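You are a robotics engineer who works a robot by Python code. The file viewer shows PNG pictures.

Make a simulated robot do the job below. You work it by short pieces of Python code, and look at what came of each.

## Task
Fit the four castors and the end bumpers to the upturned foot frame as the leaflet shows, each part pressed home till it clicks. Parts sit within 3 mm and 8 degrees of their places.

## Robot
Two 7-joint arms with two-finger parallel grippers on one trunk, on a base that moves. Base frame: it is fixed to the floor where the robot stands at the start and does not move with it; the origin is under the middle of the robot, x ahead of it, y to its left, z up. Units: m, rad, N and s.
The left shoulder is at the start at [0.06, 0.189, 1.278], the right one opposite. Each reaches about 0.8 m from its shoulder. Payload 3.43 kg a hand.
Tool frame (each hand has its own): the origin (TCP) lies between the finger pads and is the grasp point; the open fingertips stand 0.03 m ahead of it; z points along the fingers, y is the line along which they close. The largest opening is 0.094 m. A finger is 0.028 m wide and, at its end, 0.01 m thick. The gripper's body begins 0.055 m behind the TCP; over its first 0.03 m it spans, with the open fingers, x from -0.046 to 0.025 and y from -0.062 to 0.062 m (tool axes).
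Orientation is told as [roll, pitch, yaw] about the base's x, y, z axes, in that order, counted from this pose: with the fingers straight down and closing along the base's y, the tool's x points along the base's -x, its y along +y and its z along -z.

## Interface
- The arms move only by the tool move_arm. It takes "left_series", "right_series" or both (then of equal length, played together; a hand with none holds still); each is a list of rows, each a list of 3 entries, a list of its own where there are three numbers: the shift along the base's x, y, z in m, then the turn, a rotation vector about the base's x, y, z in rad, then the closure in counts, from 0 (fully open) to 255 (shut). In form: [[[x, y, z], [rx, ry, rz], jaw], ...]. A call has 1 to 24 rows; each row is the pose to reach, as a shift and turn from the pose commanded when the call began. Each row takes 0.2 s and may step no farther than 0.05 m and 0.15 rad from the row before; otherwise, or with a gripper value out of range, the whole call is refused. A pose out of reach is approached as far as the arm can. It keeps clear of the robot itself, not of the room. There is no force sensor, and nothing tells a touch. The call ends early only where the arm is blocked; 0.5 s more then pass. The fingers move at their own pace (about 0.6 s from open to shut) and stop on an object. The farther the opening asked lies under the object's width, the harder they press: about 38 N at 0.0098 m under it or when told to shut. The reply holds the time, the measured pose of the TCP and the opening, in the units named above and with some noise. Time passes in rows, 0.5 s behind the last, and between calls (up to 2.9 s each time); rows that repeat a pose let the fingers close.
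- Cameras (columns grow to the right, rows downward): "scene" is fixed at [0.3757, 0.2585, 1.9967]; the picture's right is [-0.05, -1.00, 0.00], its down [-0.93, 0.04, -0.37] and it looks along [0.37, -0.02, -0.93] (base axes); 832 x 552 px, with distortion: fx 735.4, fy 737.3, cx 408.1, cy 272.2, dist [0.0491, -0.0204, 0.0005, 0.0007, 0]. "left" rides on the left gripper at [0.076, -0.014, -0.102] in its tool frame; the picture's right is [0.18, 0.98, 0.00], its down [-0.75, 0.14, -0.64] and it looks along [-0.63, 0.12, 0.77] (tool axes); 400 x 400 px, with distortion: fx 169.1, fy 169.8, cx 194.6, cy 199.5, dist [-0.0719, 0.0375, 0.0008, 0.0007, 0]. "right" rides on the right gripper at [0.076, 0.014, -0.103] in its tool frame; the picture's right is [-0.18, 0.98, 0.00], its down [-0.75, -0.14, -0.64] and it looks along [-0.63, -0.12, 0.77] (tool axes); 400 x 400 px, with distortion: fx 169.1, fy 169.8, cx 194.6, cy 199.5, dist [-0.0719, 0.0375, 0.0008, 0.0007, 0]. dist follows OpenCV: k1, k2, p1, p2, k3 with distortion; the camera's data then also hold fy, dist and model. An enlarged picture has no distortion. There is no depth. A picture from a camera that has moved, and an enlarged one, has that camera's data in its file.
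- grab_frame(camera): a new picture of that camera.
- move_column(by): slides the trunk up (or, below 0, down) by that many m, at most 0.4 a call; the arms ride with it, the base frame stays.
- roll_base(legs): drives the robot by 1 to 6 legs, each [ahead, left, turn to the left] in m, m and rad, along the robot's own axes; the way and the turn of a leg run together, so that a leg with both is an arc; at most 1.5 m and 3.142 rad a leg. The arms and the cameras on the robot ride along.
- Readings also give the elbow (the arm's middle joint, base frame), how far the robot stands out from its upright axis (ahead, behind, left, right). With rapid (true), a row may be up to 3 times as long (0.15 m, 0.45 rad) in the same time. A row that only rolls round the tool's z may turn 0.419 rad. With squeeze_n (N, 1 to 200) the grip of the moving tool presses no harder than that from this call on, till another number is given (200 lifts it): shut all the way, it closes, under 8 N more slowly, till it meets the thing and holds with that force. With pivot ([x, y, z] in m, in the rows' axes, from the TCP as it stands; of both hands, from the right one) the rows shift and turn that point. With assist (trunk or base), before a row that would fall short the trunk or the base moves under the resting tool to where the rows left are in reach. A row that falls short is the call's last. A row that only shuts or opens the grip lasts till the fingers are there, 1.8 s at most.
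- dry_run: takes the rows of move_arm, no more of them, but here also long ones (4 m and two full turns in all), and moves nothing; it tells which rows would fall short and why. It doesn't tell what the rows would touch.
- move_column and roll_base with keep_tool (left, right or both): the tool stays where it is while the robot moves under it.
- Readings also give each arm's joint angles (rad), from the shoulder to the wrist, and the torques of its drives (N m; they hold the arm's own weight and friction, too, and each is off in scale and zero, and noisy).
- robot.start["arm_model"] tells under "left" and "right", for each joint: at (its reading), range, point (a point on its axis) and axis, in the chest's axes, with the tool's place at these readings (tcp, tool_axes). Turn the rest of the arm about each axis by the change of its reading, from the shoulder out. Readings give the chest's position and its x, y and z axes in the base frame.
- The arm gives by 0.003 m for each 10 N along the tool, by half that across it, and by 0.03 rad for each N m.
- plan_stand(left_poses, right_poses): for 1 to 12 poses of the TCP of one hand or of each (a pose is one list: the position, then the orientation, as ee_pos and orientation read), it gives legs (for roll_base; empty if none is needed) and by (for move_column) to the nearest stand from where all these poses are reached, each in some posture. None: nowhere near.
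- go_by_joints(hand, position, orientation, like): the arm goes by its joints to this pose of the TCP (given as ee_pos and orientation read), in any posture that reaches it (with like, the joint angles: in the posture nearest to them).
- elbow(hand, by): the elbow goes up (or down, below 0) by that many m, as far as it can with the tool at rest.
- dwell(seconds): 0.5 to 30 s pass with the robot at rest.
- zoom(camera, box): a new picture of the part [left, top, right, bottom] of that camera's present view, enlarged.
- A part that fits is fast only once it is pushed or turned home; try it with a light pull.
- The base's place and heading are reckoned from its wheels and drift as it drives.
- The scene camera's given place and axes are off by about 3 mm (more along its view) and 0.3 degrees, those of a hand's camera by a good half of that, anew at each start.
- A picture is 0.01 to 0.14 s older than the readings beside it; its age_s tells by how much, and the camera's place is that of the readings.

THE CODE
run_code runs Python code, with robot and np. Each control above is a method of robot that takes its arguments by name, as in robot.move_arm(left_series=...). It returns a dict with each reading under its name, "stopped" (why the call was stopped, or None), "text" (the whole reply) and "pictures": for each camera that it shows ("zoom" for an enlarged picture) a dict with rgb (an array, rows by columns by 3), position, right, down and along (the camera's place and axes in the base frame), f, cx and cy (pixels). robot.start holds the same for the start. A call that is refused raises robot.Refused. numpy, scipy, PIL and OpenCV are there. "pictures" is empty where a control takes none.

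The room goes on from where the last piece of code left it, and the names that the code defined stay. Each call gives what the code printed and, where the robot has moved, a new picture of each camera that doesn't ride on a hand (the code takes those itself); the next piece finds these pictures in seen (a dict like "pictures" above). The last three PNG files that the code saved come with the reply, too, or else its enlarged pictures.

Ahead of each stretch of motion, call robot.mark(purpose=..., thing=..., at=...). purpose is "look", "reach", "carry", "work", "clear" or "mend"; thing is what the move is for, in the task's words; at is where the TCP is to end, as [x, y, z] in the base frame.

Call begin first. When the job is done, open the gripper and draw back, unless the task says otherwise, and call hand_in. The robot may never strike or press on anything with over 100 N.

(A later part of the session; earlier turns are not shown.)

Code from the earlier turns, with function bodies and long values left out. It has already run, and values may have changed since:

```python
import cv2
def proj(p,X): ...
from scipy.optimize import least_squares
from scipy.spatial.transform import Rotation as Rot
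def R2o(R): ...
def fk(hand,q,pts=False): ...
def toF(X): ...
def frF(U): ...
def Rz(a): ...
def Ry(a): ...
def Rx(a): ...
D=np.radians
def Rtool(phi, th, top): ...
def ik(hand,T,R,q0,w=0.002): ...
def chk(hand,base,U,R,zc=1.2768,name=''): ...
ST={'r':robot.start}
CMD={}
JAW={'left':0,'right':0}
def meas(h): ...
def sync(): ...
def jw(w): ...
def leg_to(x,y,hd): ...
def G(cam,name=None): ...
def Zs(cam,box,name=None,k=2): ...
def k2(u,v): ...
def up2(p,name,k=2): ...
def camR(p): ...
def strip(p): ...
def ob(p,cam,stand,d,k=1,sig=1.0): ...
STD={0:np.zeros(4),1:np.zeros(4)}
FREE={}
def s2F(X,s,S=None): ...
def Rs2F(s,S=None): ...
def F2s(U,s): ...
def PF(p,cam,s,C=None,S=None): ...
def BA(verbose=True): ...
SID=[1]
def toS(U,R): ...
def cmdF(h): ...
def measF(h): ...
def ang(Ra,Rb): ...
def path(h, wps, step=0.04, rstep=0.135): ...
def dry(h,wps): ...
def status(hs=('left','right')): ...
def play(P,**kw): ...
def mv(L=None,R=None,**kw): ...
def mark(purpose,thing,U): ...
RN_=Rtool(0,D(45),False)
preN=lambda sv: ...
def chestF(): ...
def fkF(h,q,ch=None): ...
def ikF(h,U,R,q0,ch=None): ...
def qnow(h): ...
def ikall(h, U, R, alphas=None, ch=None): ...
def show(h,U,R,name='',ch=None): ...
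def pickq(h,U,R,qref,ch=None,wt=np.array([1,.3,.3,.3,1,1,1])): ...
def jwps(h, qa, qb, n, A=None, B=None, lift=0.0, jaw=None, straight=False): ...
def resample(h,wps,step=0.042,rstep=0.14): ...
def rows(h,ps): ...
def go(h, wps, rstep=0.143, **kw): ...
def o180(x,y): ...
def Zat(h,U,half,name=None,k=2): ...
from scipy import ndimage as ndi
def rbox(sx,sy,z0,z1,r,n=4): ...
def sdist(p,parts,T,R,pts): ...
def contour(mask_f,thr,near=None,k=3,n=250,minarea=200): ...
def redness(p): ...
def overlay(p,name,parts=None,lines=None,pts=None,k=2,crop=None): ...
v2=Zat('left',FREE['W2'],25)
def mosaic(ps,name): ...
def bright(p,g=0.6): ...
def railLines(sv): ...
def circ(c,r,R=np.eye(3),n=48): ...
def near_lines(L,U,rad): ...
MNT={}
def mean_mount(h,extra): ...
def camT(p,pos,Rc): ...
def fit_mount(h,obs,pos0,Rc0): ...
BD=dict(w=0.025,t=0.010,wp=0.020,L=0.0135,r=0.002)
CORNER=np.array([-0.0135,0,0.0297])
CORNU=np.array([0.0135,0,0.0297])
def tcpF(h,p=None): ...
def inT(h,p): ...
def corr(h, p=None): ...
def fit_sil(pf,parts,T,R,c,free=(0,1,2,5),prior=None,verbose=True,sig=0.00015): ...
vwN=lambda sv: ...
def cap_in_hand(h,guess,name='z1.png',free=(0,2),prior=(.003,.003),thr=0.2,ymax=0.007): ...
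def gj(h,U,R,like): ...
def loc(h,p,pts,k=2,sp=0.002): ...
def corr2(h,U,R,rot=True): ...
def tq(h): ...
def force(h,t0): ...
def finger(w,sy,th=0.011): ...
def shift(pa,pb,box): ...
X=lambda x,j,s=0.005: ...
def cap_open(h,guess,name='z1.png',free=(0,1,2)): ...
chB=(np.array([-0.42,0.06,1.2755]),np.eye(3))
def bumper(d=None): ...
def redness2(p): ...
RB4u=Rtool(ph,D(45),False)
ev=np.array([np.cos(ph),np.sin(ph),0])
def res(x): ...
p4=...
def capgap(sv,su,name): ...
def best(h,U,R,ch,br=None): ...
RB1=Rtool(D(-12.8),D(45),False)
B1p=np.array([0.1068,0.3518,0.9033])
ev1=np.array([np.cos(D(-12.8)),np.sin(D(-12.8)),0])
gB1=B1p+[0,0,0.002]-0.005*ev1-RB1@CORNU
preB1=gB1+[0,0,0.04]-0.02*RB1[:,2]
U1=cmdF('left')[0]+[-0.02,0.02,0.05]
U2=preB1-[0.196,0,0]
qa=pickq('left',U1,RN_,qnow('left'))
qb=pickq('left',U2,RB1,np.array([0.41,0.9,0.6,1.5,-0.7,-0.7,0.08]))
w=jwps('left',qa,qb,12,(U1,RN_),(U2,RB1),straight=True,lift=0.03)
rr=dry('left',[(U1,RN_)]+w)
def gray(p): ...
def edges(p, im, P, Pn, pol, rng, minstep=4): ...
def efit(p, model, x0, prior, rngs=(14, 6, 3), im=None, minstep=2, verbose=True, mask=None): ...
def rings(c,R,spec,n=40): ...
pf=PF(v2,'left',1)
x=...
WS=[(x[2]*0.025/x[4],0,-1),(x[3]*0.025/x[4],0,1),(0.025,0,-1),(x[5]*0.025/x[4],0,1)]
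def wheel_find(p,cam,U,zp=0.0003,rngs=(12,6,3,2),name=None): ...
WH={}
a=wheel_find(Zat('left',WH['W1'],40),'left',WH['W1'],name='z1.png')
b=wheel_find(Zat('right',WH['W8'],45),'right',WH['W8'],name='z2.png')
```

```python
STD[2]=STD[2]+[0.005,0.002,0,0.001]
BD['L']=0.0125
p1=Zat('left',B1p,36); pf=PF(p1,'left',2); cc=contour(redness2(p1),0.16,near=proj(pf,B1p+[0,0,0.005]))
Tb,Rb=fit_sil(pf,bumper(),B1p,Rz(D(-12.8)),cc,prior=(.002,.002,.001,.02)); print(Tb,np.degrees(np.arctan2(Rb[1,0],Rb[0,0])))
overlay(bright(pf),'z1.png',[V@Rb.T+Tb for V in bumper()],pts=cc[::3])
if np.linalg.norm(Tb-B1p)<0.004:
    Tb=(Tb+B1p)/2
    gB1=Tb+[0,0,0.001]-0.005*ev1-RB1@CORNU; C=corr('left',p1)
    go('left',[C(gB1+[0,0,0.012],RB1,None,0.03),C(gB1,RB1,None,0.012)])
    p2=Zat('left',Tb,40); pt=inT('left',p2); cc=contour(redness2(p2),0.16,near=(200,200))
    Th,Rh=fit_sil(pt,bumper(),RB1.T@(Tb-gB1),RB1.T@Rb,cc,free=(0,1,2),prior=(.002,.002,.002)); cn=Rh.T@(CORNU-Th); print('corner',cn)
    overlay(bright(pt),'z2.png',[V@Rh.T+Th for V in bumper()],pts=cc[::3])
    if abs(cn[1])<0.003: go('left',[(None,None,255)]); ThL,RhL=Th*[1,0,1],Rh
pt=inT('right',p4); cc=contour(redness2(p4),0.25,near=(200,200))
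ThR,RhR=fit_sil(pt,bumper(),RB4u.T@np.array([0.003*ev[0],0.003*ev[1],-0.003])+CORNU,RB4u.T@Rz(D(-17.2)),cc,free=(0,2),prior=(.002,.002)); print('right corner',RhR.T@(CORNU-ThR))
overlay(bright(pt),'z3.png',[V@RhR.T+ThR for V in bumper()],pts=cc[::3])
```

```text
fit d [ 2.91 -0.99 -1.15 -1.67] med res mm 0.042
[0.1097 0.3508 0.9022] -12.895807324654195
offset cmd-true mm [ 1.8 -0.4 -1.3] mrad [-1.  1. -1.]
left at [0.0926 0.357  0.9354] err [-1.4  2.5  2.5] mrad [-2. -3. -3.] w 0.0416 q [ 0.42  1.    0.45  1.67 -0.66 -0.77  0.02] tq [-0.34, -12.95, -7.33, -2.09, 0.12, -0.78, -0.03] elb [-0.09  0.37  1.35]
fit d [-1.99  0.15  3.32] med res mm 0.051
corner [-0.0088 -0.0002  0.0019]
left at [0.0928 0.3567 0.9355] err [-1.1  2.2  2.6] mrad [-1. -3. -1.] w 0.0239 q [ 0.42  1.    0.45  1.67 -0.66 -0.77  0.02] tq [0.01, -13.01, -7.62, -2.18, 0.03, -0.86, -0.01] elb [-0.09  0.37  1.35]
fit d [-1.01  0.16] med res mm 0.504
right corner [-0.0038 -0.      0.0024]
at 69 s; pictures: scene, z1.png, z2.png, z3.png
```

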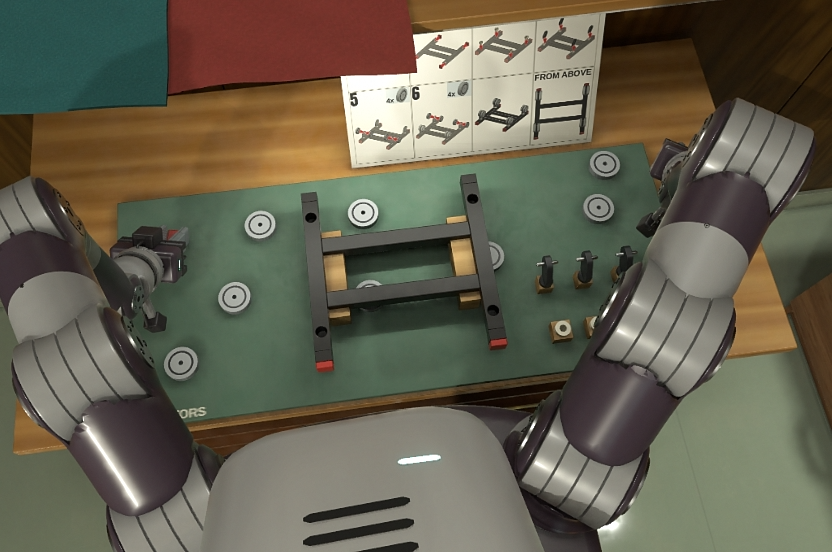

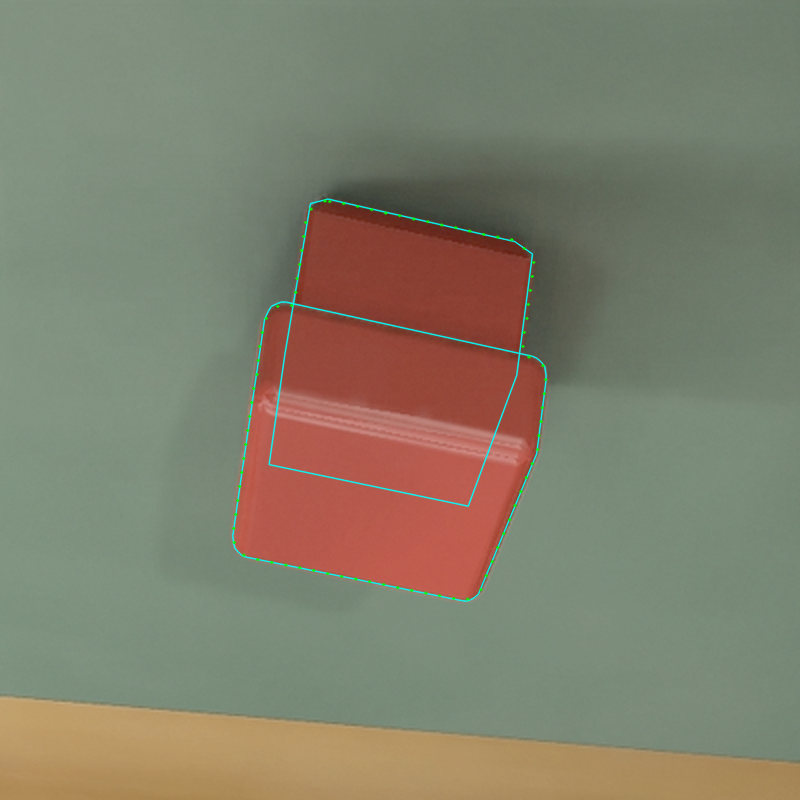

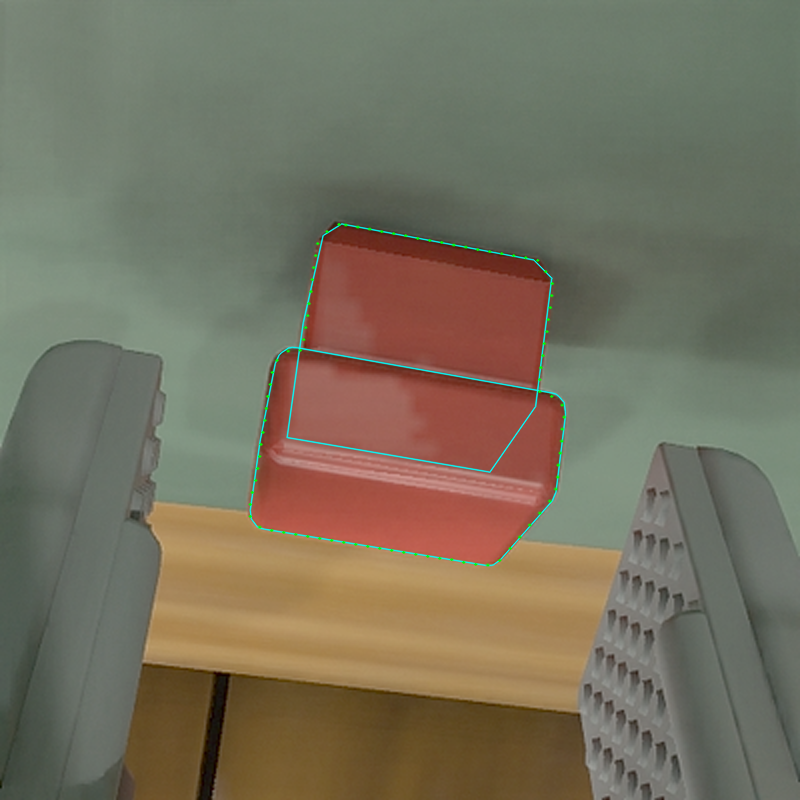

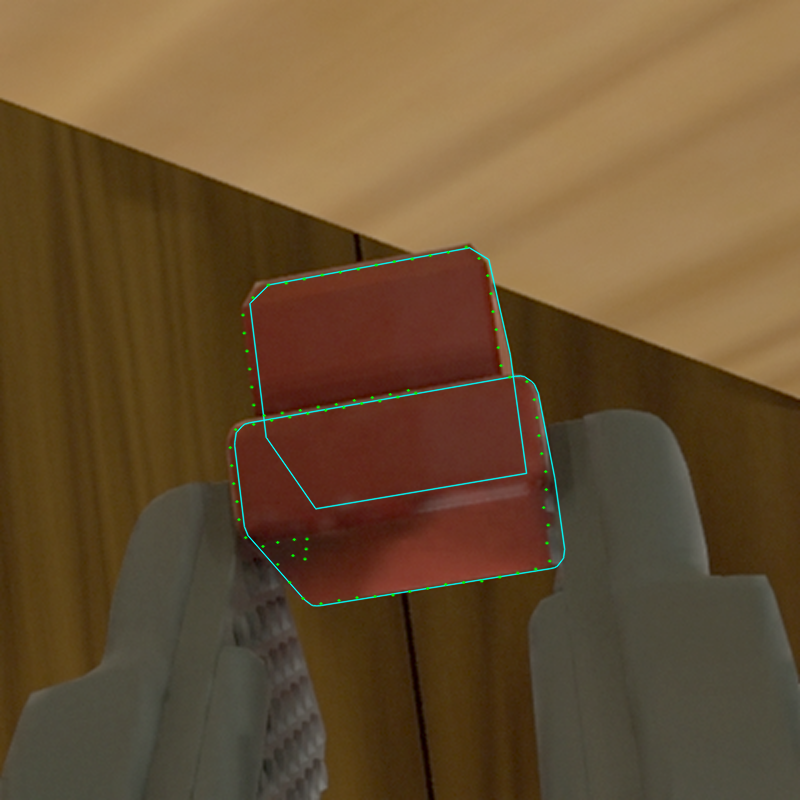

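```python
ZM=0.8905
def laypose(spot,ph,th,Th,Rh,clear=0.0005):
    R=Rtool(D(ph),D(th),True); V=np.vstack(bumper())@(R@Rh).T+R@Th
    U=np.r_[np.array(spot)-(R@Th)[:2],ZM+clear-V[:,2].min()]
    print('finger corner above mat',(U+R@CORNER)[2]-ZM,'plug dir',-(R@Rh)[:,2]); return U,R
ThL2=ThL+RhL@[-0.0012,0,0]
UL,RLy=laypose([0.035,0.335],100,35,ThL2,RhL)
Uc,Rc=cmdF('left'); U1=Uc+[0,0,0.025]; U2=UL+[0,0,0.02]
qa=pickq('left',U1,Rc,qnow('left')); qb=pickq('left',U2,RLy,np.array([-0.1,1.1,0.2,1.5,-1.0,0.7,-0.45])); print(qa,qb)
w=jwps('left',qa,qb,14,(U1,Rc),(U2,RLy),straight=True,lift=0.015)
print([round(min((x[0]+x[1]@c)[2] for c in(CORNER,CORNU,ThL+RhL@[0,0,-0.017])),3) for x in w])
RLg=Rtool(D(100+180),D(18),False)
rr=dry('left',[(U1,Rc)]+w+[(UL,RLy),(UL+[0,0,0.01],RLg)])
if 'every row' in rr['text']:
    mark('carry','end bumper',UL); t0=None
    go('left',[(U1,Rc,255,0.025)]+w+[(UL,RLy,255,0.012)])
    s2=Zat('scene',[0.035,0.335,0.9],30,'z2.png')
    g=G('left'); c=proj(inT('left',g),ThL); p2=Zs('left',[c[0]-45,c[1]-45,c[0]+45,c[1]+45]); up2(bright(p2),'z1.png')
```

```text
finger corner above mat 0.0048402268908256385 plug dir [-0.171   0.9698 -0.1736]
[ 0.4126  0.9646  0.3695  1.7659 -0.6681 -0.7534  0.0393] [-0.1437  1.0291  0.332   1.4388 -0.8895  0.7767 -0.4706]
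[np.float64(0.909), np.float64(0.911), np.float64(0.912), np.float64(0.914), np.float64(0.915), np.float64(0.916), np.float64(0.917), np.float64(0.918), np.float64(0.919), np.float64(0.919), np.float64(0.919), np.float64(0.919), np.float64(0.919), np.float64(0.915)]
left dry: left hand would fall short: row 9, 10, 11, 12, 13, 14, 15, 16, 17 (row 9: joint 5 at its end (1 is at the shoulder); short by 0.004 m and 0.14 rad; another posture of the arm reaches the last pose; with assist the robot looks for a place from which the rows are in reach)
at 69 s; pictures: scene
```

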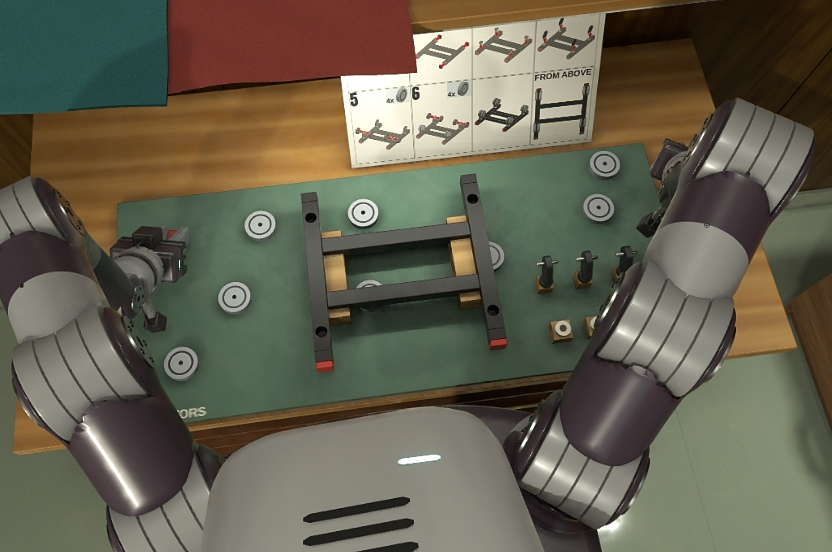

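```python
def solve3(h,U,q,ch):
    q=np.array(q,float)
    def f(x):
        qq=q.copy();qq[[0,1,3]]=x[:3]; qq[2]=x[3]; return np.r_[fkF(h,qq,ch)[0]-U,0.003*(x[3]-q[2])]
    s=least_squares(f,q[[0,1,3,2]]); q[[0,1,3,2]]=s.x; return q
def wpath(h,A,B,qa,qb,n=16,via=None,posf=None,lift=0.0):
    # TCP runs from A to B; wrist angles run from qa to qb (through via = (t,q5,q6,q7) points); ends pinned
    ch=chestF(); ks=[(0,*qa[4:])]+list(via or [])+[(1,*qb[4:])]; ks=np.array(ks)
    from scipy.interpolate import PchipInterpolator
    wf=PchipInterpolator(ks[:,0],ks[:,1:]); out=[]; q=np.array(qa,float); Rs=[]
    for i in range(n+1):
        t=i/n; U=(posf(t) if posf else A[0]+(B[0]-A[0])*t)+[0,0,lift*np.sin(np.pi*t)]
        q[2]=qa[2]+(qb[2]-qa[2])*t; q[4:]=wf(t); q=solve3(h,U,q,ch); Rs.append((U,fkF(h,q,ch)[1]))
    ra=Rot.from_matrix(A[1]@Rs[0][1].T).as_rotvec(); rb=Rot.from_matrix(B[1]@Rs[-1][1].T).as_rotvec()
    return [(U,Rot.from_rotvec(ra*(1-i/n)+rb*i/n).as_matrix()@R) for i,(U,R) in enumerate(Rs)][1:]
def plen(h,w): 
    Rs=[cmdF(h)[1]]+[x[1] for x in w]; return sum(ang(a,b) for a,b in zip(Rs[:-1],Rs[1:])),ang(Rs[0],Rs[-1])
for q5 in (-0.8,-1.2,-1.5):
    w=wpath('left',(U1,Rc),(U2,RLy),qa,qb,18,via=[(0.35,q5,-0.3,-1.0-q5+0.2),(0.65,q5,0.3,-1.0-q5-0.1)],lift=0.015); print(q5,plen('left',w))
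    rr=dry('left',[(U1,Rc)]+w+[(UL,RLy),(UL+[0,0,0.01],RLg)])
    if 'every row' in rr['text']: break
```

```text
-0.8 (np.float64(1.7643195880592317), np.float64(1.7573910296692556))
left dry: every row is in reach
at 69 s; pictures: scene
```

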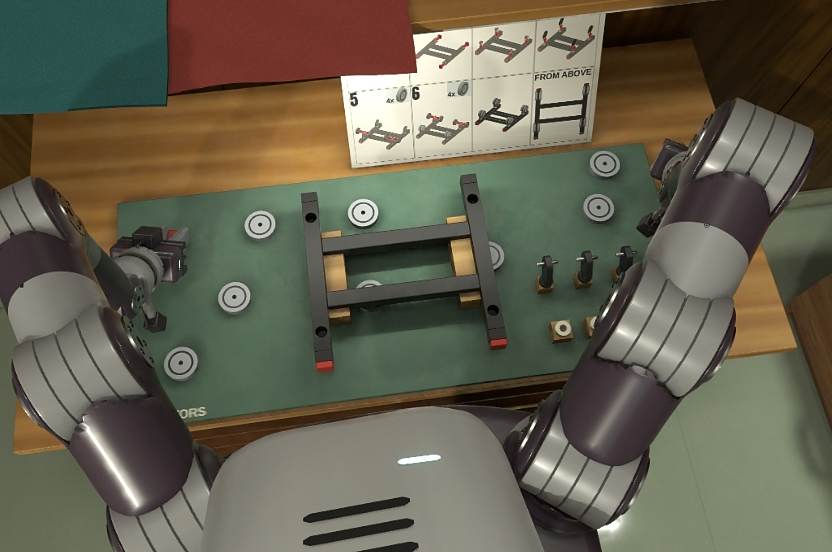

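```python
def go(h,wps,rstep=0.143,check=True,quiet=False,**kw):
    U0,Ra=cmdF(h); j0=JAW[h]; fine=[(U0,Ra,j0,0.04,0)]
    for w in wps:
        w=tuple(w)+(None,)*(4-len(w))
        U1=np.array(w[0],float) if w[0] is not None else U0; Rb=w[1] if w[1] is not None else Ra; j1=w[2] if w[2] is not None else j0; s=w[3] or 0.042
        n=int(np.ceil(max(np.linalg.norm(U1-U0)/s*40,ang(Ra,Rb)/rstep*40)-1e-4)); rv=Rot.from_matrix(Rb@Ra.T).as_rotvec()
        if n<=0: fine+=[(U0,Ra,j1,s,1/25)]*25
        for i in range(1,n+1):
            t=i/n; fine.append((U0+(U1-U0)*t,Rot.from_rotvec(rv*t).as_matrix()@Ra,j0+(j1-j0)*t,s,0))
        U0,Ra,j0=U1,Rb,j1
    while True:
        rr=rows(h,[(f[0],f[1],0) for f in fine]); P=np.array([x[0] for x in rr]); V=np.array([x[1] for x in rr])
        ds=np.maximum.reduce([np.linalg.norm(np.diff(P,axis=0),axis=1)/np.array([f[3] for f in fine[1:]]),np.linalg.norm(np.diff(V,axis=0),axis=1)/rstep,np.array([f[4] for f in fine[1:]])])
        s=np.r_[0,np.cumsum(ds)]; end=len(fine)-1
        if s[-1]>24: end=int(np.searchsorted(s,min(23.9,s[-1]*0.6)))-1
        n=max(1,int(np.ceil(s[end]-1e-6))); idx=[min(end,int(np.searchsorted(s,s[end]*i/n-1e-9))) for i in range(1,n)]+[end]
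        ser=[[rr[i][0],rr[i][1],int(round(fine[i][2]))] for i in idx]
        if check and n>4:
            d=robot.dry_run(**{h+'_series':ser})
            if 'every row' not in d['text']: print(d['text']); raise RuntimeError('dry run')
        r=robot.move_arm(**{h+'_series':ser},**kw); ST['r']=r
        CMD[h]=toS(*fine[end][:2]); JAW[h]=ser[-1][2]
        if r['stopped']:
            print('STOPPED',r['stopped']); print(r['text'][:600]); status([h]); CMD[h]=meas(h); raise RuntimeError('stopped')
        if end==len(fine)-1: break
        fine=fine[end:]
    if not quiet: status([h])
    return r
q5=-1.1
w=wpath('left',(U1,Rc),(U2,RLy),qa,qb,18,via=[(0.35,q5,-0.3,-1.0-q5+0.2),(0.65,q5,0.3,-1.0-q5-0.1)],lift=0.015); print(plen('left',w))
mark('carry','end bumper',UL)
go('left',[(U1,Rc,255,0.025)]+w+[(UL+[0,0,-0.002],RLy,255,0.012)])
s2=Zat('scene',[0.035,0.335,0.9],30,'z2.png')
g=G('left'); c=proj(inT('left',g),ThL); p2=Zs('left',[c[0]-45,c[1]-45,c[0]+45,c[1]+45]); up2(bright(p2),'z1.png')
```

```text
(np.float64(1.840533685802847), np.float64(1.7573910296692554))
left at [0.0391 0.3074 0.9266] err [-0.9  0.7  1.2] mrad [-0.  2. -4.] w 0.0239 q [-0.14  1.14  0.21  1.5  -0.93  0.75 -0.42] tq [0.21, -14.16, -7.78, -2.42, -0.24, 0.67, 0.01] elb [-0.06  0.21  1.35]
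at 74 s; pictures: scene, z2.png, z1.png
```

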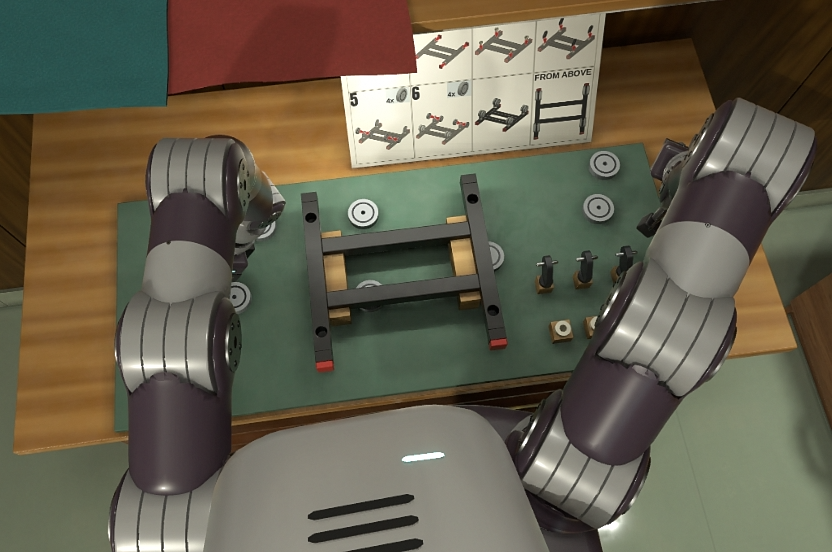

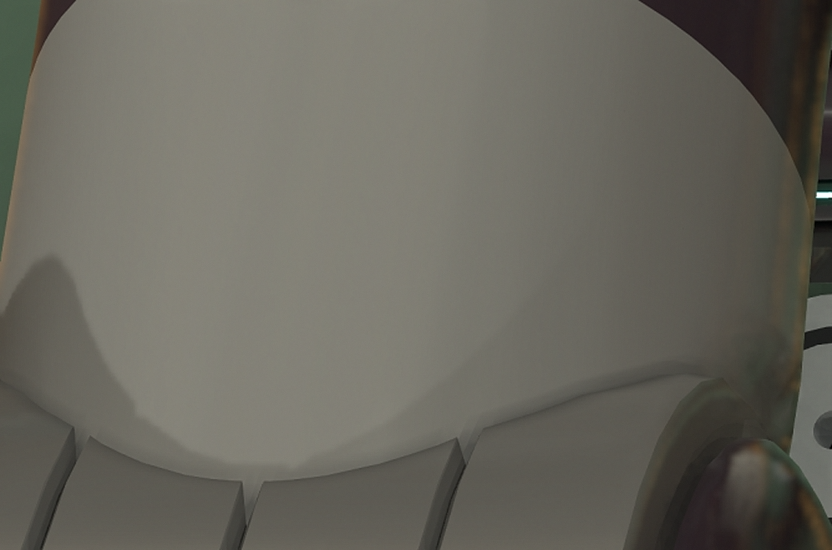

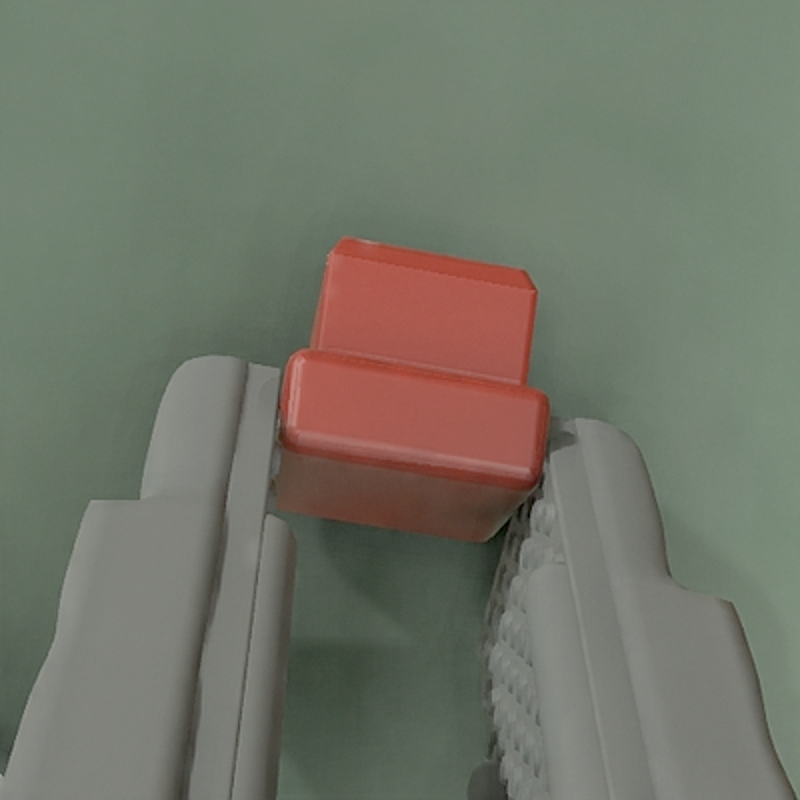

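```python
mark('reach','end bumper',[0.035,0.325,0.925])
go('left',[(None,None,jw(0.037))])
def lying(ph,beta):  # bumper rotation: plug toward azimuth ph, dipping by beta
    return Rz(ph)@Ry(-np.pi/2+beta)
def fit_lying(h,Tg,ph,name):
    p=Zat(h,Tg,45); pf=PF(p,h,SID[0]); cc=contour(redness2(p),0.12,near=proj(pf,Tg),n=400); out=[]
    for b in (0,D(5),D(11),D(14)):
        T,R=fit_sil(pf,bumper(),Tg,lying(ph,b),cc,prior=(.004,.004,.002,.05),verbose=False)
        r=np.abs(sdist(pf,bumper(),T,R,cc)); out.append((np.mean(np.minimum(r,2)),b,T,R)); print('beta',round(np.degrees(b)),'res px %.2f'%out[-1][0],T,np.degrees(np.arctan2(-R[1,2],-R[0,2])))
    _,b,T,R=min(out,key=lambda o:o[0]); overlay(bright(pf),name,[V@R.T+T for V in bumper()],pts=cc[::3]); return T,R,p
Tl,Rl,pp=fit_lying('left',np.array([0.035,0.335,0.903]),D(100),'z1.png')
```

```text
left at [0.0385 0.3069 0.9281] err [-1.5  0.1  2.7] mrad [ 2.  3. -2.] w 0.0367 q [-0.14  1.14  0.21  1.49 -0.93  0.75 -0.42] tq [0.13, -13.84, -7.79, -2.53, -0.18, 0.68, -0.04] elb [-0.05  0.21  1.35]
beta 0 res px 1.21 [0.0331 0.3378 0.9053] 100.5412277276698
beta 5 res px 1.11 [0.0331 0.3372 0.906 ] 100.28148776168746
beta 11 res px 0.72 [0.033  0.3366 0.907 ] 99.71552663516
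beta 14 res px 0.58 [0.0332 0.3371 0.9048] 99.760370975102
at 74 s; pictures: scene, z1.png
```

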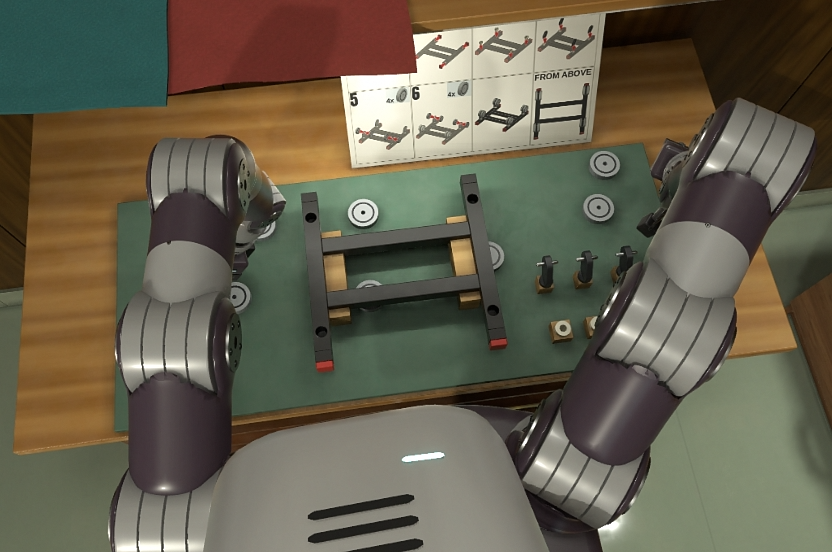

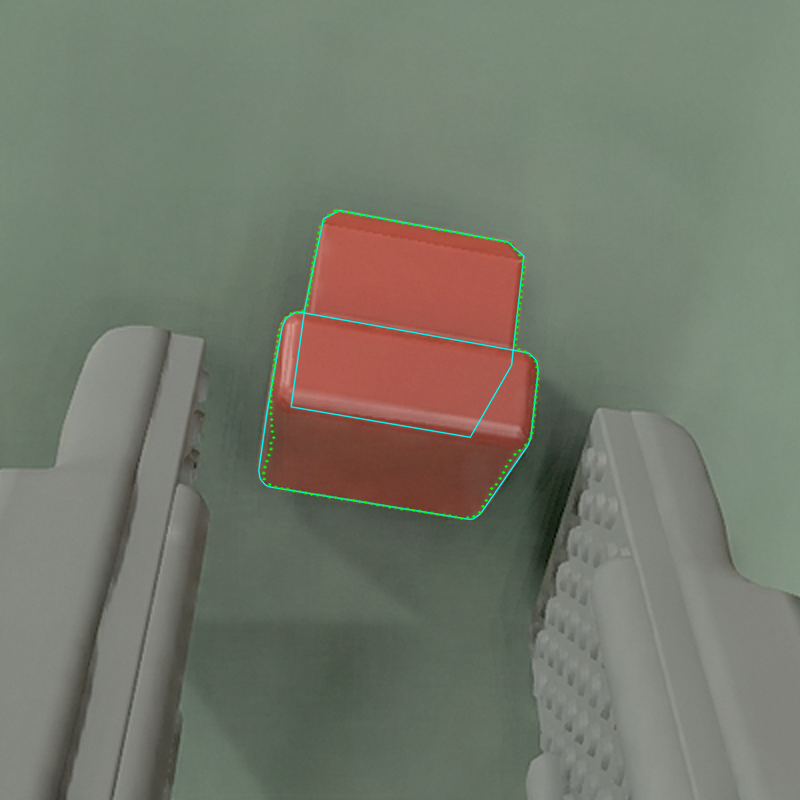

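```python
RINS=Rtool(0,D(8),False); RBF=lying(np.pi,0)
RhF=RINS.T@RBF; ThF=CORNU-RINS.T@np.array([0.0053,0,-0.008])
def regrip(h,Tl,Rl,p):
    Rg=Rl@RhF.T; Ug=Tl-Rg@ThF; C=corr(h,p); Uc,Rc=cmdF(h); Ue,Re=C(Ug,Rg)
    # swing about the fingertips
    tip=np.array([0,0,0.0297]); a=Uc+Rc@tip; b=Ue+Re@tip; rv=Rot.from_matrix(Re@Rc.T).as_rotvec(); w=[]
    for t in np.linspace(0,1,9)[1:]:
        R=Rot.from_rotvec(rv*t).as_matrix()@Rc; w.append((a+(b-a)*t-R@tip+[0,0,0.002*np.sin(np.pi*t)],R))
    print('lowest',[round(min((U+R@c)[2] for c in(CORNER,CORNU)),4) for U,R in w]); go(h,w); return Rg,Ug
def cap_side(h,Th,Rh,name,free=(0,1,2,4),prior=(.003,.003,.003,.03),thr=0.12,ymax=None):
    g=G(h); c=proj(inT(h,g),Th); p=Zs(h,[c[0]-42,c[1]-42,c[0]+42,c[1]+42]); pt=inT(h,p)
    cc=contour(redness2(p),thr,near=proj(pt,Th),n=400)
    T,R=fit_sil(pt,bumper(),Th,Rh,cc,free=free,prior=prior); overlay(bright(pt),name,[V@R.T+T for V in bumper()],pts=cc[::3]); return T,R,p
Rl=lying(D(99.8),D(12.5)); Tl=np.array([0.0332,0.3369,0.9052])
Rg,Ug=regrip('left',Tl,Rl,pp)
Th,Rh,pp2=cap_side('left',ThF,RhF,'z1.png'); print('corner (ins. frame)',RINS@(CORNU-Th),'axis',RINS@Rh[:,2])
```

```text
offset cmd-true mm [ 1.9 -1.4 -6.2] mrad [-0. -1.  4.]
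lowest [np.float64(0.895), np.float64(0.8966), np.float64(0.8981), np.float64(0.8994), np.float64(0.9003), np.float64(0.8979), np.float64(0.8951), np.float64(0.8923)]
left at [0.0352 0.3272 0.925 ] err [-1.5  0.7  0.2] mrad [-0.  1. -3.] w 0.0367 q [ 0.37  1.07  0.19  1.61  0.83  0.48 -2.55] tq [0.45, -13.97, -7.7, -2.56, 0.21, 0.43, -0.08] elb [-0.08  0.36  1.37]
fit d [ -3.8    0.18  -0.39 -38.02] med res mm 0.085
corner (ins. frame) [ 0.0016 -0.0002 -0.0089] axis [ 0.9993 -0.      0.038 ]
at 76 s; pictures: scene, z1.png
```

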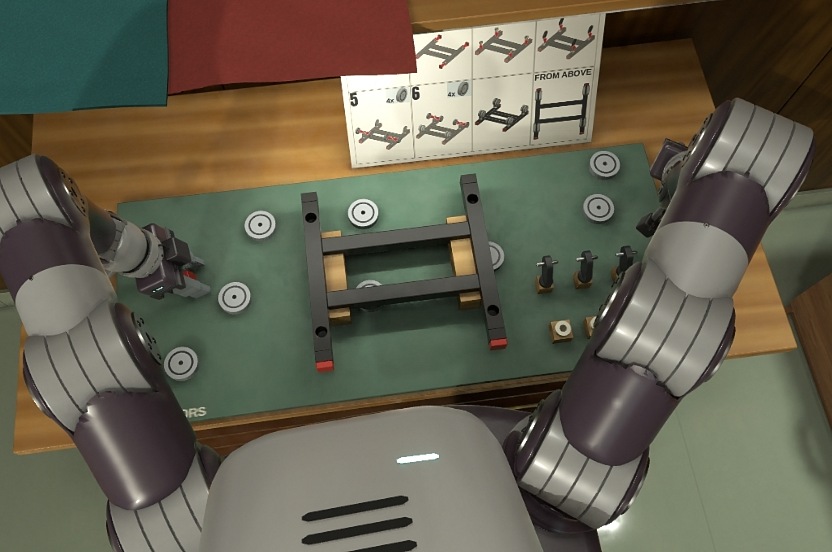

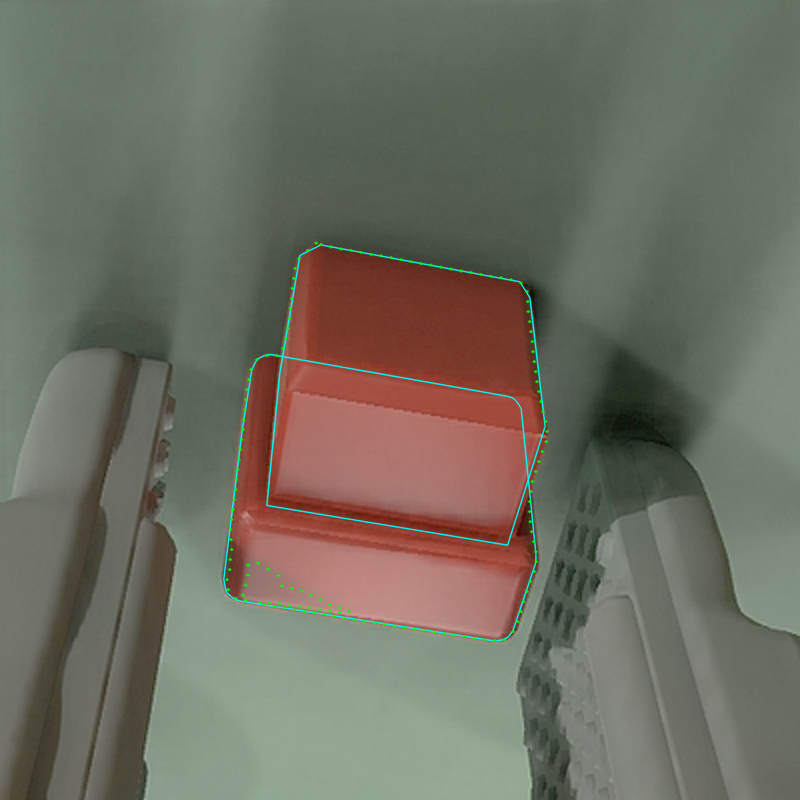

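```python
d=np.array([0.003,0,0.0012]); dT=RINS.T@d; Uc,Rc=cmdF('left')
go('left',[(Uc+Rc@dT,None,None,0.005)]); go('left',[(None,None,255)])
ThL=(Th-dT+RINS.T@[-0.0008,0,0.0008])*[1,0,1]; RhL=RhF
UhomeLF=np.array([0.1408,0.13,0.9325])-RINS@ThL; Uv=UhomeLF+[0.019,0.035,0.003]
Uc,Rc=cmdF('left'); U1=Uc+[0,0,0.02]
qa=pickq('left',U1,Rc,qnow('left')); qb=pickq('left',Uv,RINS,np.array([-0.2,1.4,0,1,0,0.7,0.2])); print(qa,qb)
w=wpath('left',(U1,Rc),(Uv,RINS),qa,qb,14,posf=lambda t:(1-t)**2*U1+2*t*(1-t)*np.array([0.15,0.27,0.965])+t*t*Uv); print(plen('left',w))
ch=chestF()
for U,R in w[::2]+w[-1:]:
    q=pickq('left',U,R,qb,ch); P=fk('left',q,True)[2]@ch[1].T+ch[0]; print(np.round(U,3),'wrist',np.round(P[5],3),'cam',np.round(U+R@MNT['left'][0],3))
mark('carry','end bumper',UhomeLF)
go('left',[(U1,Rc,255,0.02)]+w)
w1_=Zat('left',[0.14,0.148,0.9325],50); pf=PF(bright(w1_),'left',2); Ut,Rt=tcpF('left')
overlay(pf,'z1.png',lines=near_lines(railLines(1),[0.14,0.13,0.93],0.07))
```

```text
left at [0.0367 0.3249 0.9282] err [-0.5  1.1  1.6] mrad [-1.  2. -3.] w 0.0367 q [ 0.36  1.06  0.19  1.62  0.83  0.48 -2.55] tq [0.2, -13.41, -7.76, -2.69, 0.09, 0.4, -0.03] elb [-0.08  0.36  1.37]
left at [0.0367 0.3247 0.9284] err [-0.4  0.9  1.8] mrad [-1. -0. -1.] w 0.0237 q [ 0.36  1.06  0.19  1.62  0.83  0.48 -2.54] tq [0.1, -13.63, -7.83, -2.52, 0.13, 0.36, -0.04] elb [-0.08  0.36  1.37]
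[ 0.3621  1.038   0.1371  1.6749  0.8069  0.4993 -2.5152] [-0.1687  1.1974  0.0854  1.1672 -0.0422  0.5529  0.2003]
(np.float64(1.4271843008515355), np.float64(1.4099739361415151))
[0.053 0.316 0.949] wrist [0.041 0.382 1.143] cam [0.014 0.414 1.021]
[0.081 0.298 0.953] wrist [0.07  0.356 1.15 ] cam [0.03  0.386 1.031]
[0.106 0.279 0.957] wrist [0.094 0.326 1.156] cam [0.044 0.353 1.04 ]
[0.128 0.257 0.959] wrist [0.114 0.294 1.16 ] cam [0.055 0.314 1.047]
[0.146 0.233 0.96 ] wrist [0.129 0.26  1.162] cam [0.065 0.272 1.051]
[0.16  0.208 0.96 ] wrist [0.14  0.223 1.163] cam [0.073 0.225 1.053]
[0.17  0.18  0.959] wrist [0.145 0.185 1.162] cam [0.081 0.176 1.051]
[0.174 0.165 0.958] wrist [0.146 0.165 1.161] cam [0.085 0.15  1.049]
left at [0.1741 0.1636 0.9585] err [-0.4 -1.4  0.3] mrad [ 4. -6.  2.] w 0.0237 q [-0.18  1.26 -0.08  1.28 -0.05  0.53  0.22] tq [0.77, -16.46, -9.9, -4.77, 0.09, -0.13, -0.08] elb [-0.05  0.2   1.35]
at 80 s; pictures: scene, z1.png
```

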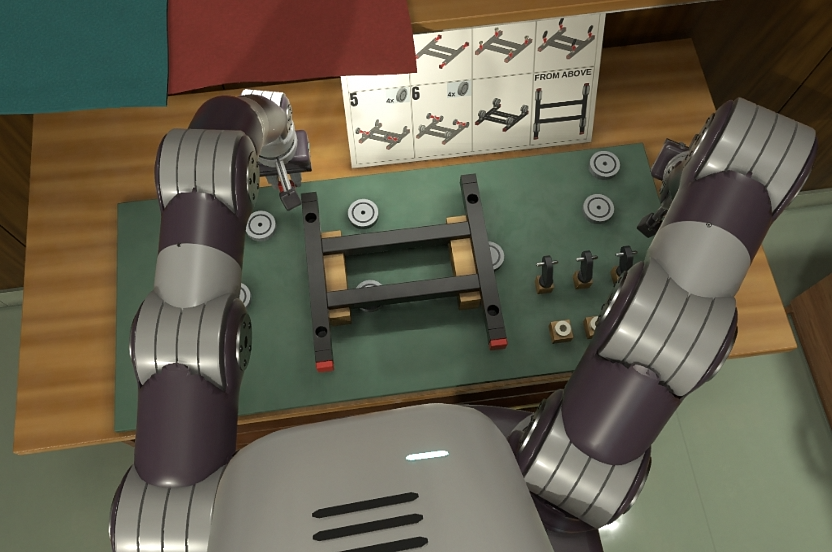

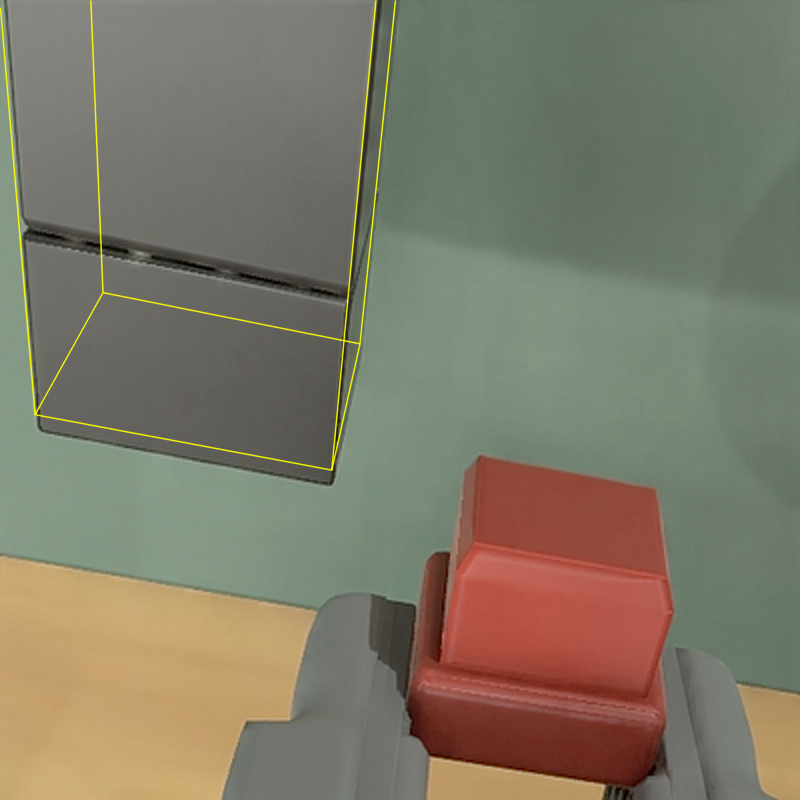

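```python
def segs(L,step=0.0012,trim=0.0015):
    P=[];T=[];O=[];pl=[]
    for a,b,o,*p in L:
        a=np.array(a,float);b=np.array(b,float);l=np.linalg.norm(b-a);t=(b-a)/l
        for s in np.arange(trim,l-trim+1e-9,step): P.append(a+t*s);T.append(t);O.append(o);pl.append(p[0] if p else 0)
    return np.array(P),np.array(T),np.array(O,float),np.array(pl)
def place(m,T,R): return m[0]@R.T+T,m[1]@R.T,m[2]@R.T,m[3]
def greenness(p):
    im=np.asarray(p['rgb']).astype(np.float32); return cv2.GaussianBlur(im[...,1]-im[...,0]+0.3*im[...,1],(0,0),0.7)
def rail_fit(h,sv,su,name,half=60,x0=(0,0,0),p=None):
    c=np.array([su*0.118,sv*0.13,0.945]); p=p or Zat(h,c,half); pf=PF(p,h,SID[0]); cam=pf['position']
    L=[((su*0.14,sv*0.13-0.0125,0.945),(su*0.14,sv*0.13+0.0125,0.945),(su,0,0),1)] if (cam[0]-su*0.14)*su<0 else []
    for s in(-1,1):
        v=sv*0.13+s*0.0125; z=0.92 if (cam[1]-v)*s>0 else 0.945
        L.append(((su*0.14,v,z),(su*0.125,v,z),(0,s,0),1))
    m1=segs(L,0.0007); m2=rings(np.array([su*0.095,sv*0.13,0.945]),np.eye(3),[(0.0093,0,1)],30)
    m=tuple(np.concatenate([a,b]) for a,b in zip(m1,m2))
    x=efit(pf,lambda x:place(m,x,np.eye(3)),x0,[.003,.003,.003],rngs=(14,6,3,2))
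    overlay(bright(pf),name,lines=[l+x for l in near_lines(railLines(sv),c,0.06)],pts=efit.pts)
    U,R=tcpF(h,p); return U-x,R
Ut,Rt=rail_fit('left',1,1,'z1.png'); print(Ut)
print(loc('left',w1_,{'LFti':(38,429),'LFto':(333,486)})[0])
g=G('left'); c=proj(inT('left',g),ThL+RhL@[0,0,-0.003]); pz=Zs('left',[c[0]-25,c[1]-25,c[0]+25,c[1]+25]); pt=inT('left',pz)
overlay(bright(pt),'z2.png',[V@RhL.T+ThL for V in bumper()]); up2(bright(pz),'z3.png')
```

```text
efit d [1.02 0.36 0.83] n 87 / 98 med px 0.11
[0.1701 0.1642 0.9605]
loc shift mm [-1.1 -0.3 -0.6] res [-0.1  0.7  0.1 -0.7]
[0.17   0.1642 0.9608]
at 80 s; pictures: z1.png, z2.png, z3.png
```

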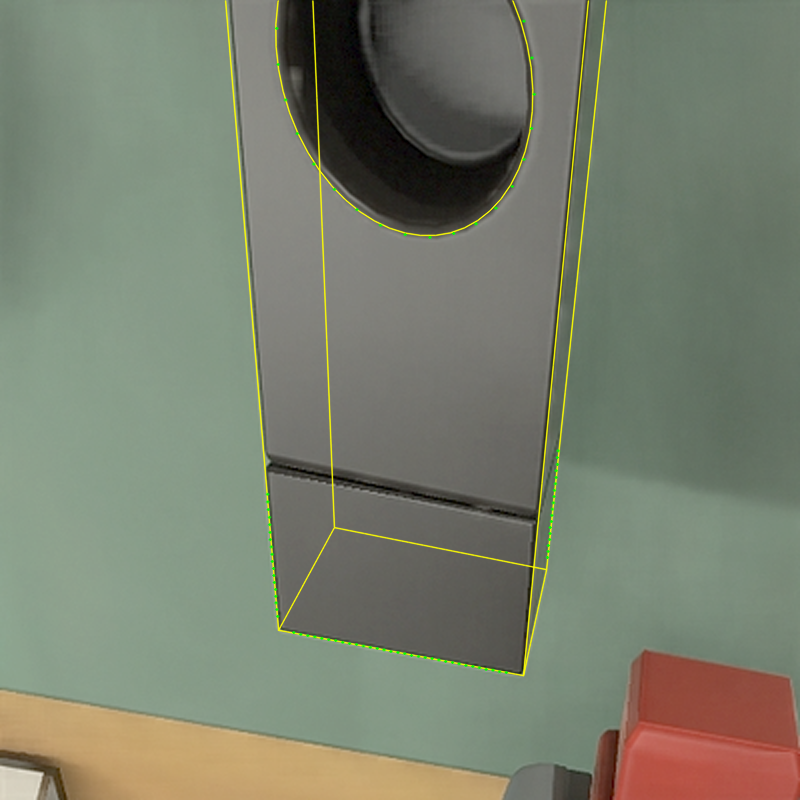

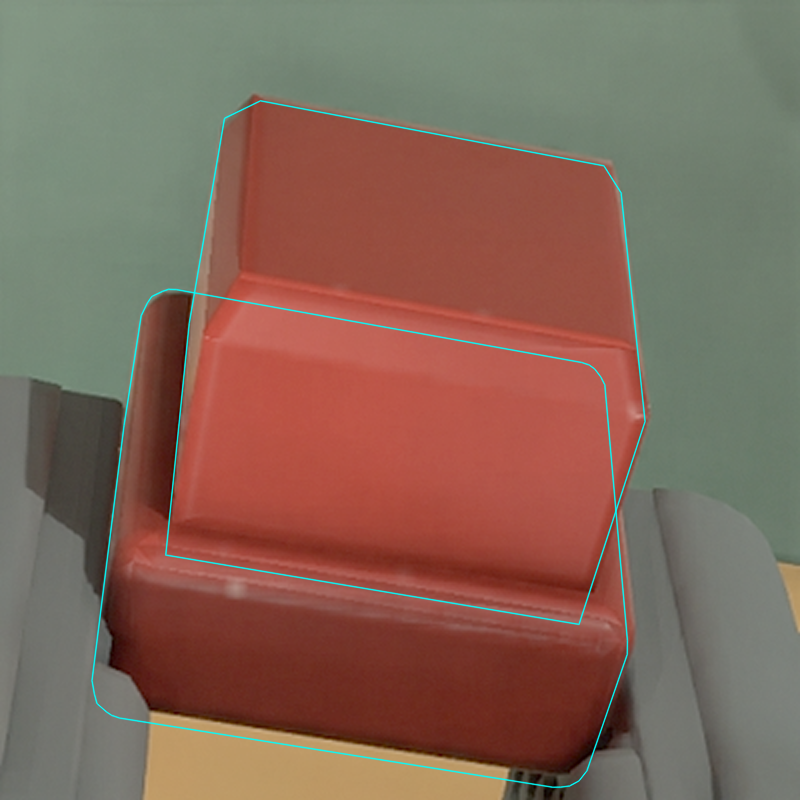

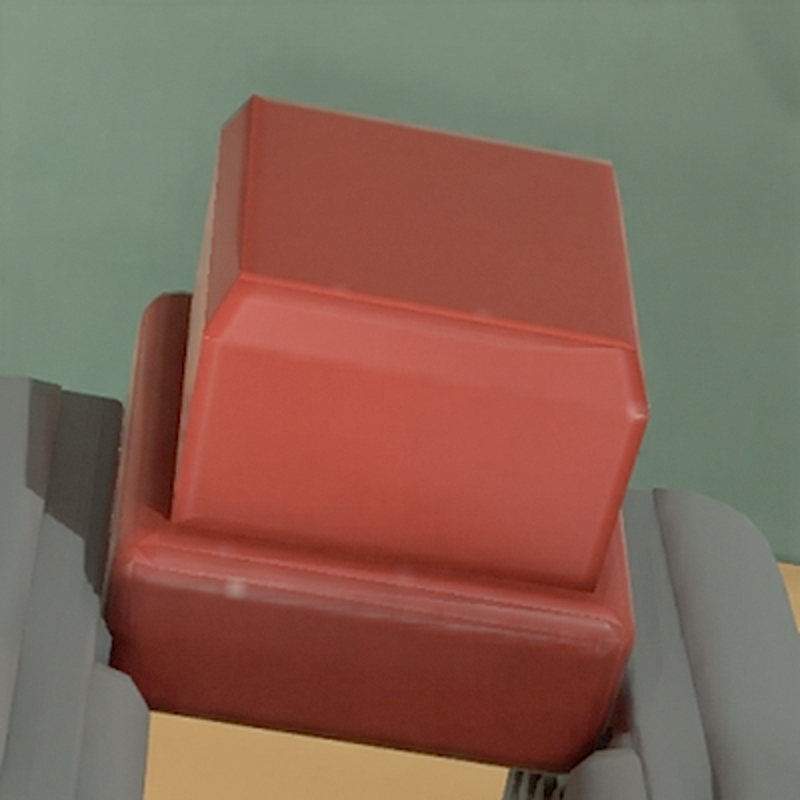

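```python
def plug_pnp(h,pz,obs,Th,Rh,dims=None):
    pt=inT(h,pz); up=Rh.T@(RINS.T@[0,0,1]); lf=Rh.T@(RINS.T@[0,1,0])
    def un(x): return Th+x[:3],Rot.from_rotvec([0,x[3],0]).as_matrix()@Rh
    def res(x):
        T,R=un(x); a,c,L=x[4:7]; o=[]
        for kind,sy,sz,q in obs:
            w,z={'tip':(a/2,-L),'ch':(0.01,-L+c),'root':(0.01,0)}[kind]
            o+=list((proj(pt,T+R@(w*(sy*lf+sz*up)+[0,0,z]))-k2(*q))/0.8)
        d0=dims or (0.0175,0.0025,0.012); sd=0.0001 if dims else 0.002
        return np.r_[o,x[:3]/0.003,x[3]/0.03,(x[4:7]-d0)/sd]
    s=least_squares(res,np.r_[0,0,0,0,0.0175,0.0025,0.012],x_scale=1e-3); print(np.round(s.x*1000,2),np.round(s.fun[:-7],1))
    print('sd',np.round(np.sqrt(np.diag(np.linalg.inv(s.jac.T@s.jac)))*1000,2)); return un(s.x)+(tuple(s.x[4:7]),)
obs=[('tip',-1,-1,(254,94)),('tip',1,-1,(613,161)),('tip',1,1,(637,349)),('tip',-1,1,(240,273)),('ch',-1,1,(203,339)),('ch',1,1,(650,416)),('ch',-1,-1,(222,128)),('root',-1,1,(171,521)),('root',1,1,(594,593))]
T2,R2,dims=plug_pnp('left',pz,obs,ThL,RhL); print('shift in ins. frame',RINS@(T2-ThL),'corner',RINS@(CORNU-T2),'axis',RINS@R2[:,2])
```

```text
[  1.23  -0.06  -1.51 -43.64  17.66   2.57  12.02] [-0.3 -0.6 -0.5  0.   0.4 -1.   0.4  1.6  0.2 -0.8 -0.3  0.6 -0.2  0.1  0.1  0.2  0.1 -0.1]
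sd [0.19 0.05 0.36 3.42 0.08 0.06 0.09]
shift in ins. frame [-0.0014 -0.0001  0.0013] corner [ 0.0068  0.0001 -0.0098] axis [ 0.999  -0.      0.0436]
at 80 s; pictures: none, as the robot has not moved
```

```python
ThL=ThL+0.8*(T2-ThL); RhL=R2; RI=Rtool(0,D(6),False); print('axis',RI@RhL[:,2])
Uhome=np.array([0.14,0.13,0.9325])-RI@ThL
C=corr2('left',Ut,Rt)
go('left',[C(Uhome+[0.017,0,0],RI,255,0.018)])
Ut,Rt=rail_fit('left',1,1,'z1.png'); pb=Ut+Rt@ThL; print('bumper',pb,'axis',Rt@RhL[:,2])
```

```text
axis [ 1.     -0.      0.0087]
offset cmd-true mm [ 4.3  0.8 -2.2] mrad [-4.  7. -4.]
left at [0.1773 0.131  0.9542] err [-0.6  0.2  2.8] mrad [-1. -2. -1.] w 0.0237 q [-0.23  1.34 -0.1   1.16 -0.03  0.65  0.24] tq [0.11, -16.33, -10.12, -4.96, 0.01, -0.07, -0.03] elb [-0.05  0.18  1.33]
efit d [1.5  0.31 0.39] n 66 / 98 med px 0.25
bumper [0.1561 0.1316 0.9335] axis [ 1.     -0.0053  0.0041]
at 81 s; pictures: scene, z1.png
```

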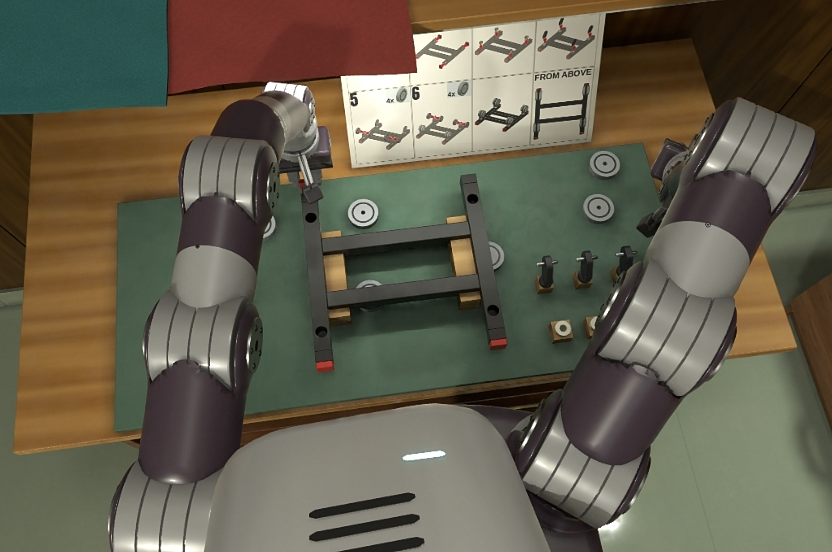

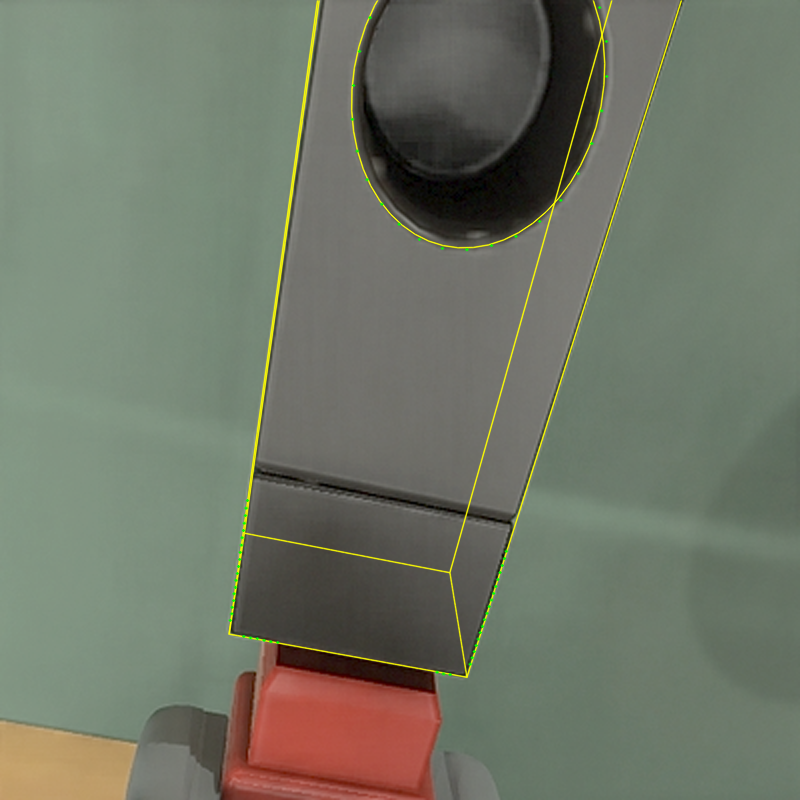

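```python
Uc,Rc=cmdF('left'); base=Uc+(np.array([0.14,0.13,0.9325])-pb); t0=tq('left'); dr=np.array([-1.,0,0])
mark('work','end bumper',Uhome)
go('left',[(base-0.0145*dr,None,255,0.003),(base,None,255,0.006),(base+0.010*dr,None,255,0.004)]); force('left',t0)
a=Zat('left',[0.14,0.13,0.945],30); up2(bright(a),'z1.png')
```

```text
left at [0.1596 0.13   0.9528] err [7.9 0.8 2.4] mrad [  1. -14.  -2.] w 0.0237 q [-0.24  1.25 -0.06  1.3  -0.04  0.54  0.27] tq [-4.11, -10.66, -2.23, 3.63, 0.91, 4.13, 0.03] elb [-0.06  0.17  1.35]
force by hand ~ [-22.9  -2.8   1.3]
at 83 s; pictures: scene, z1.png
```

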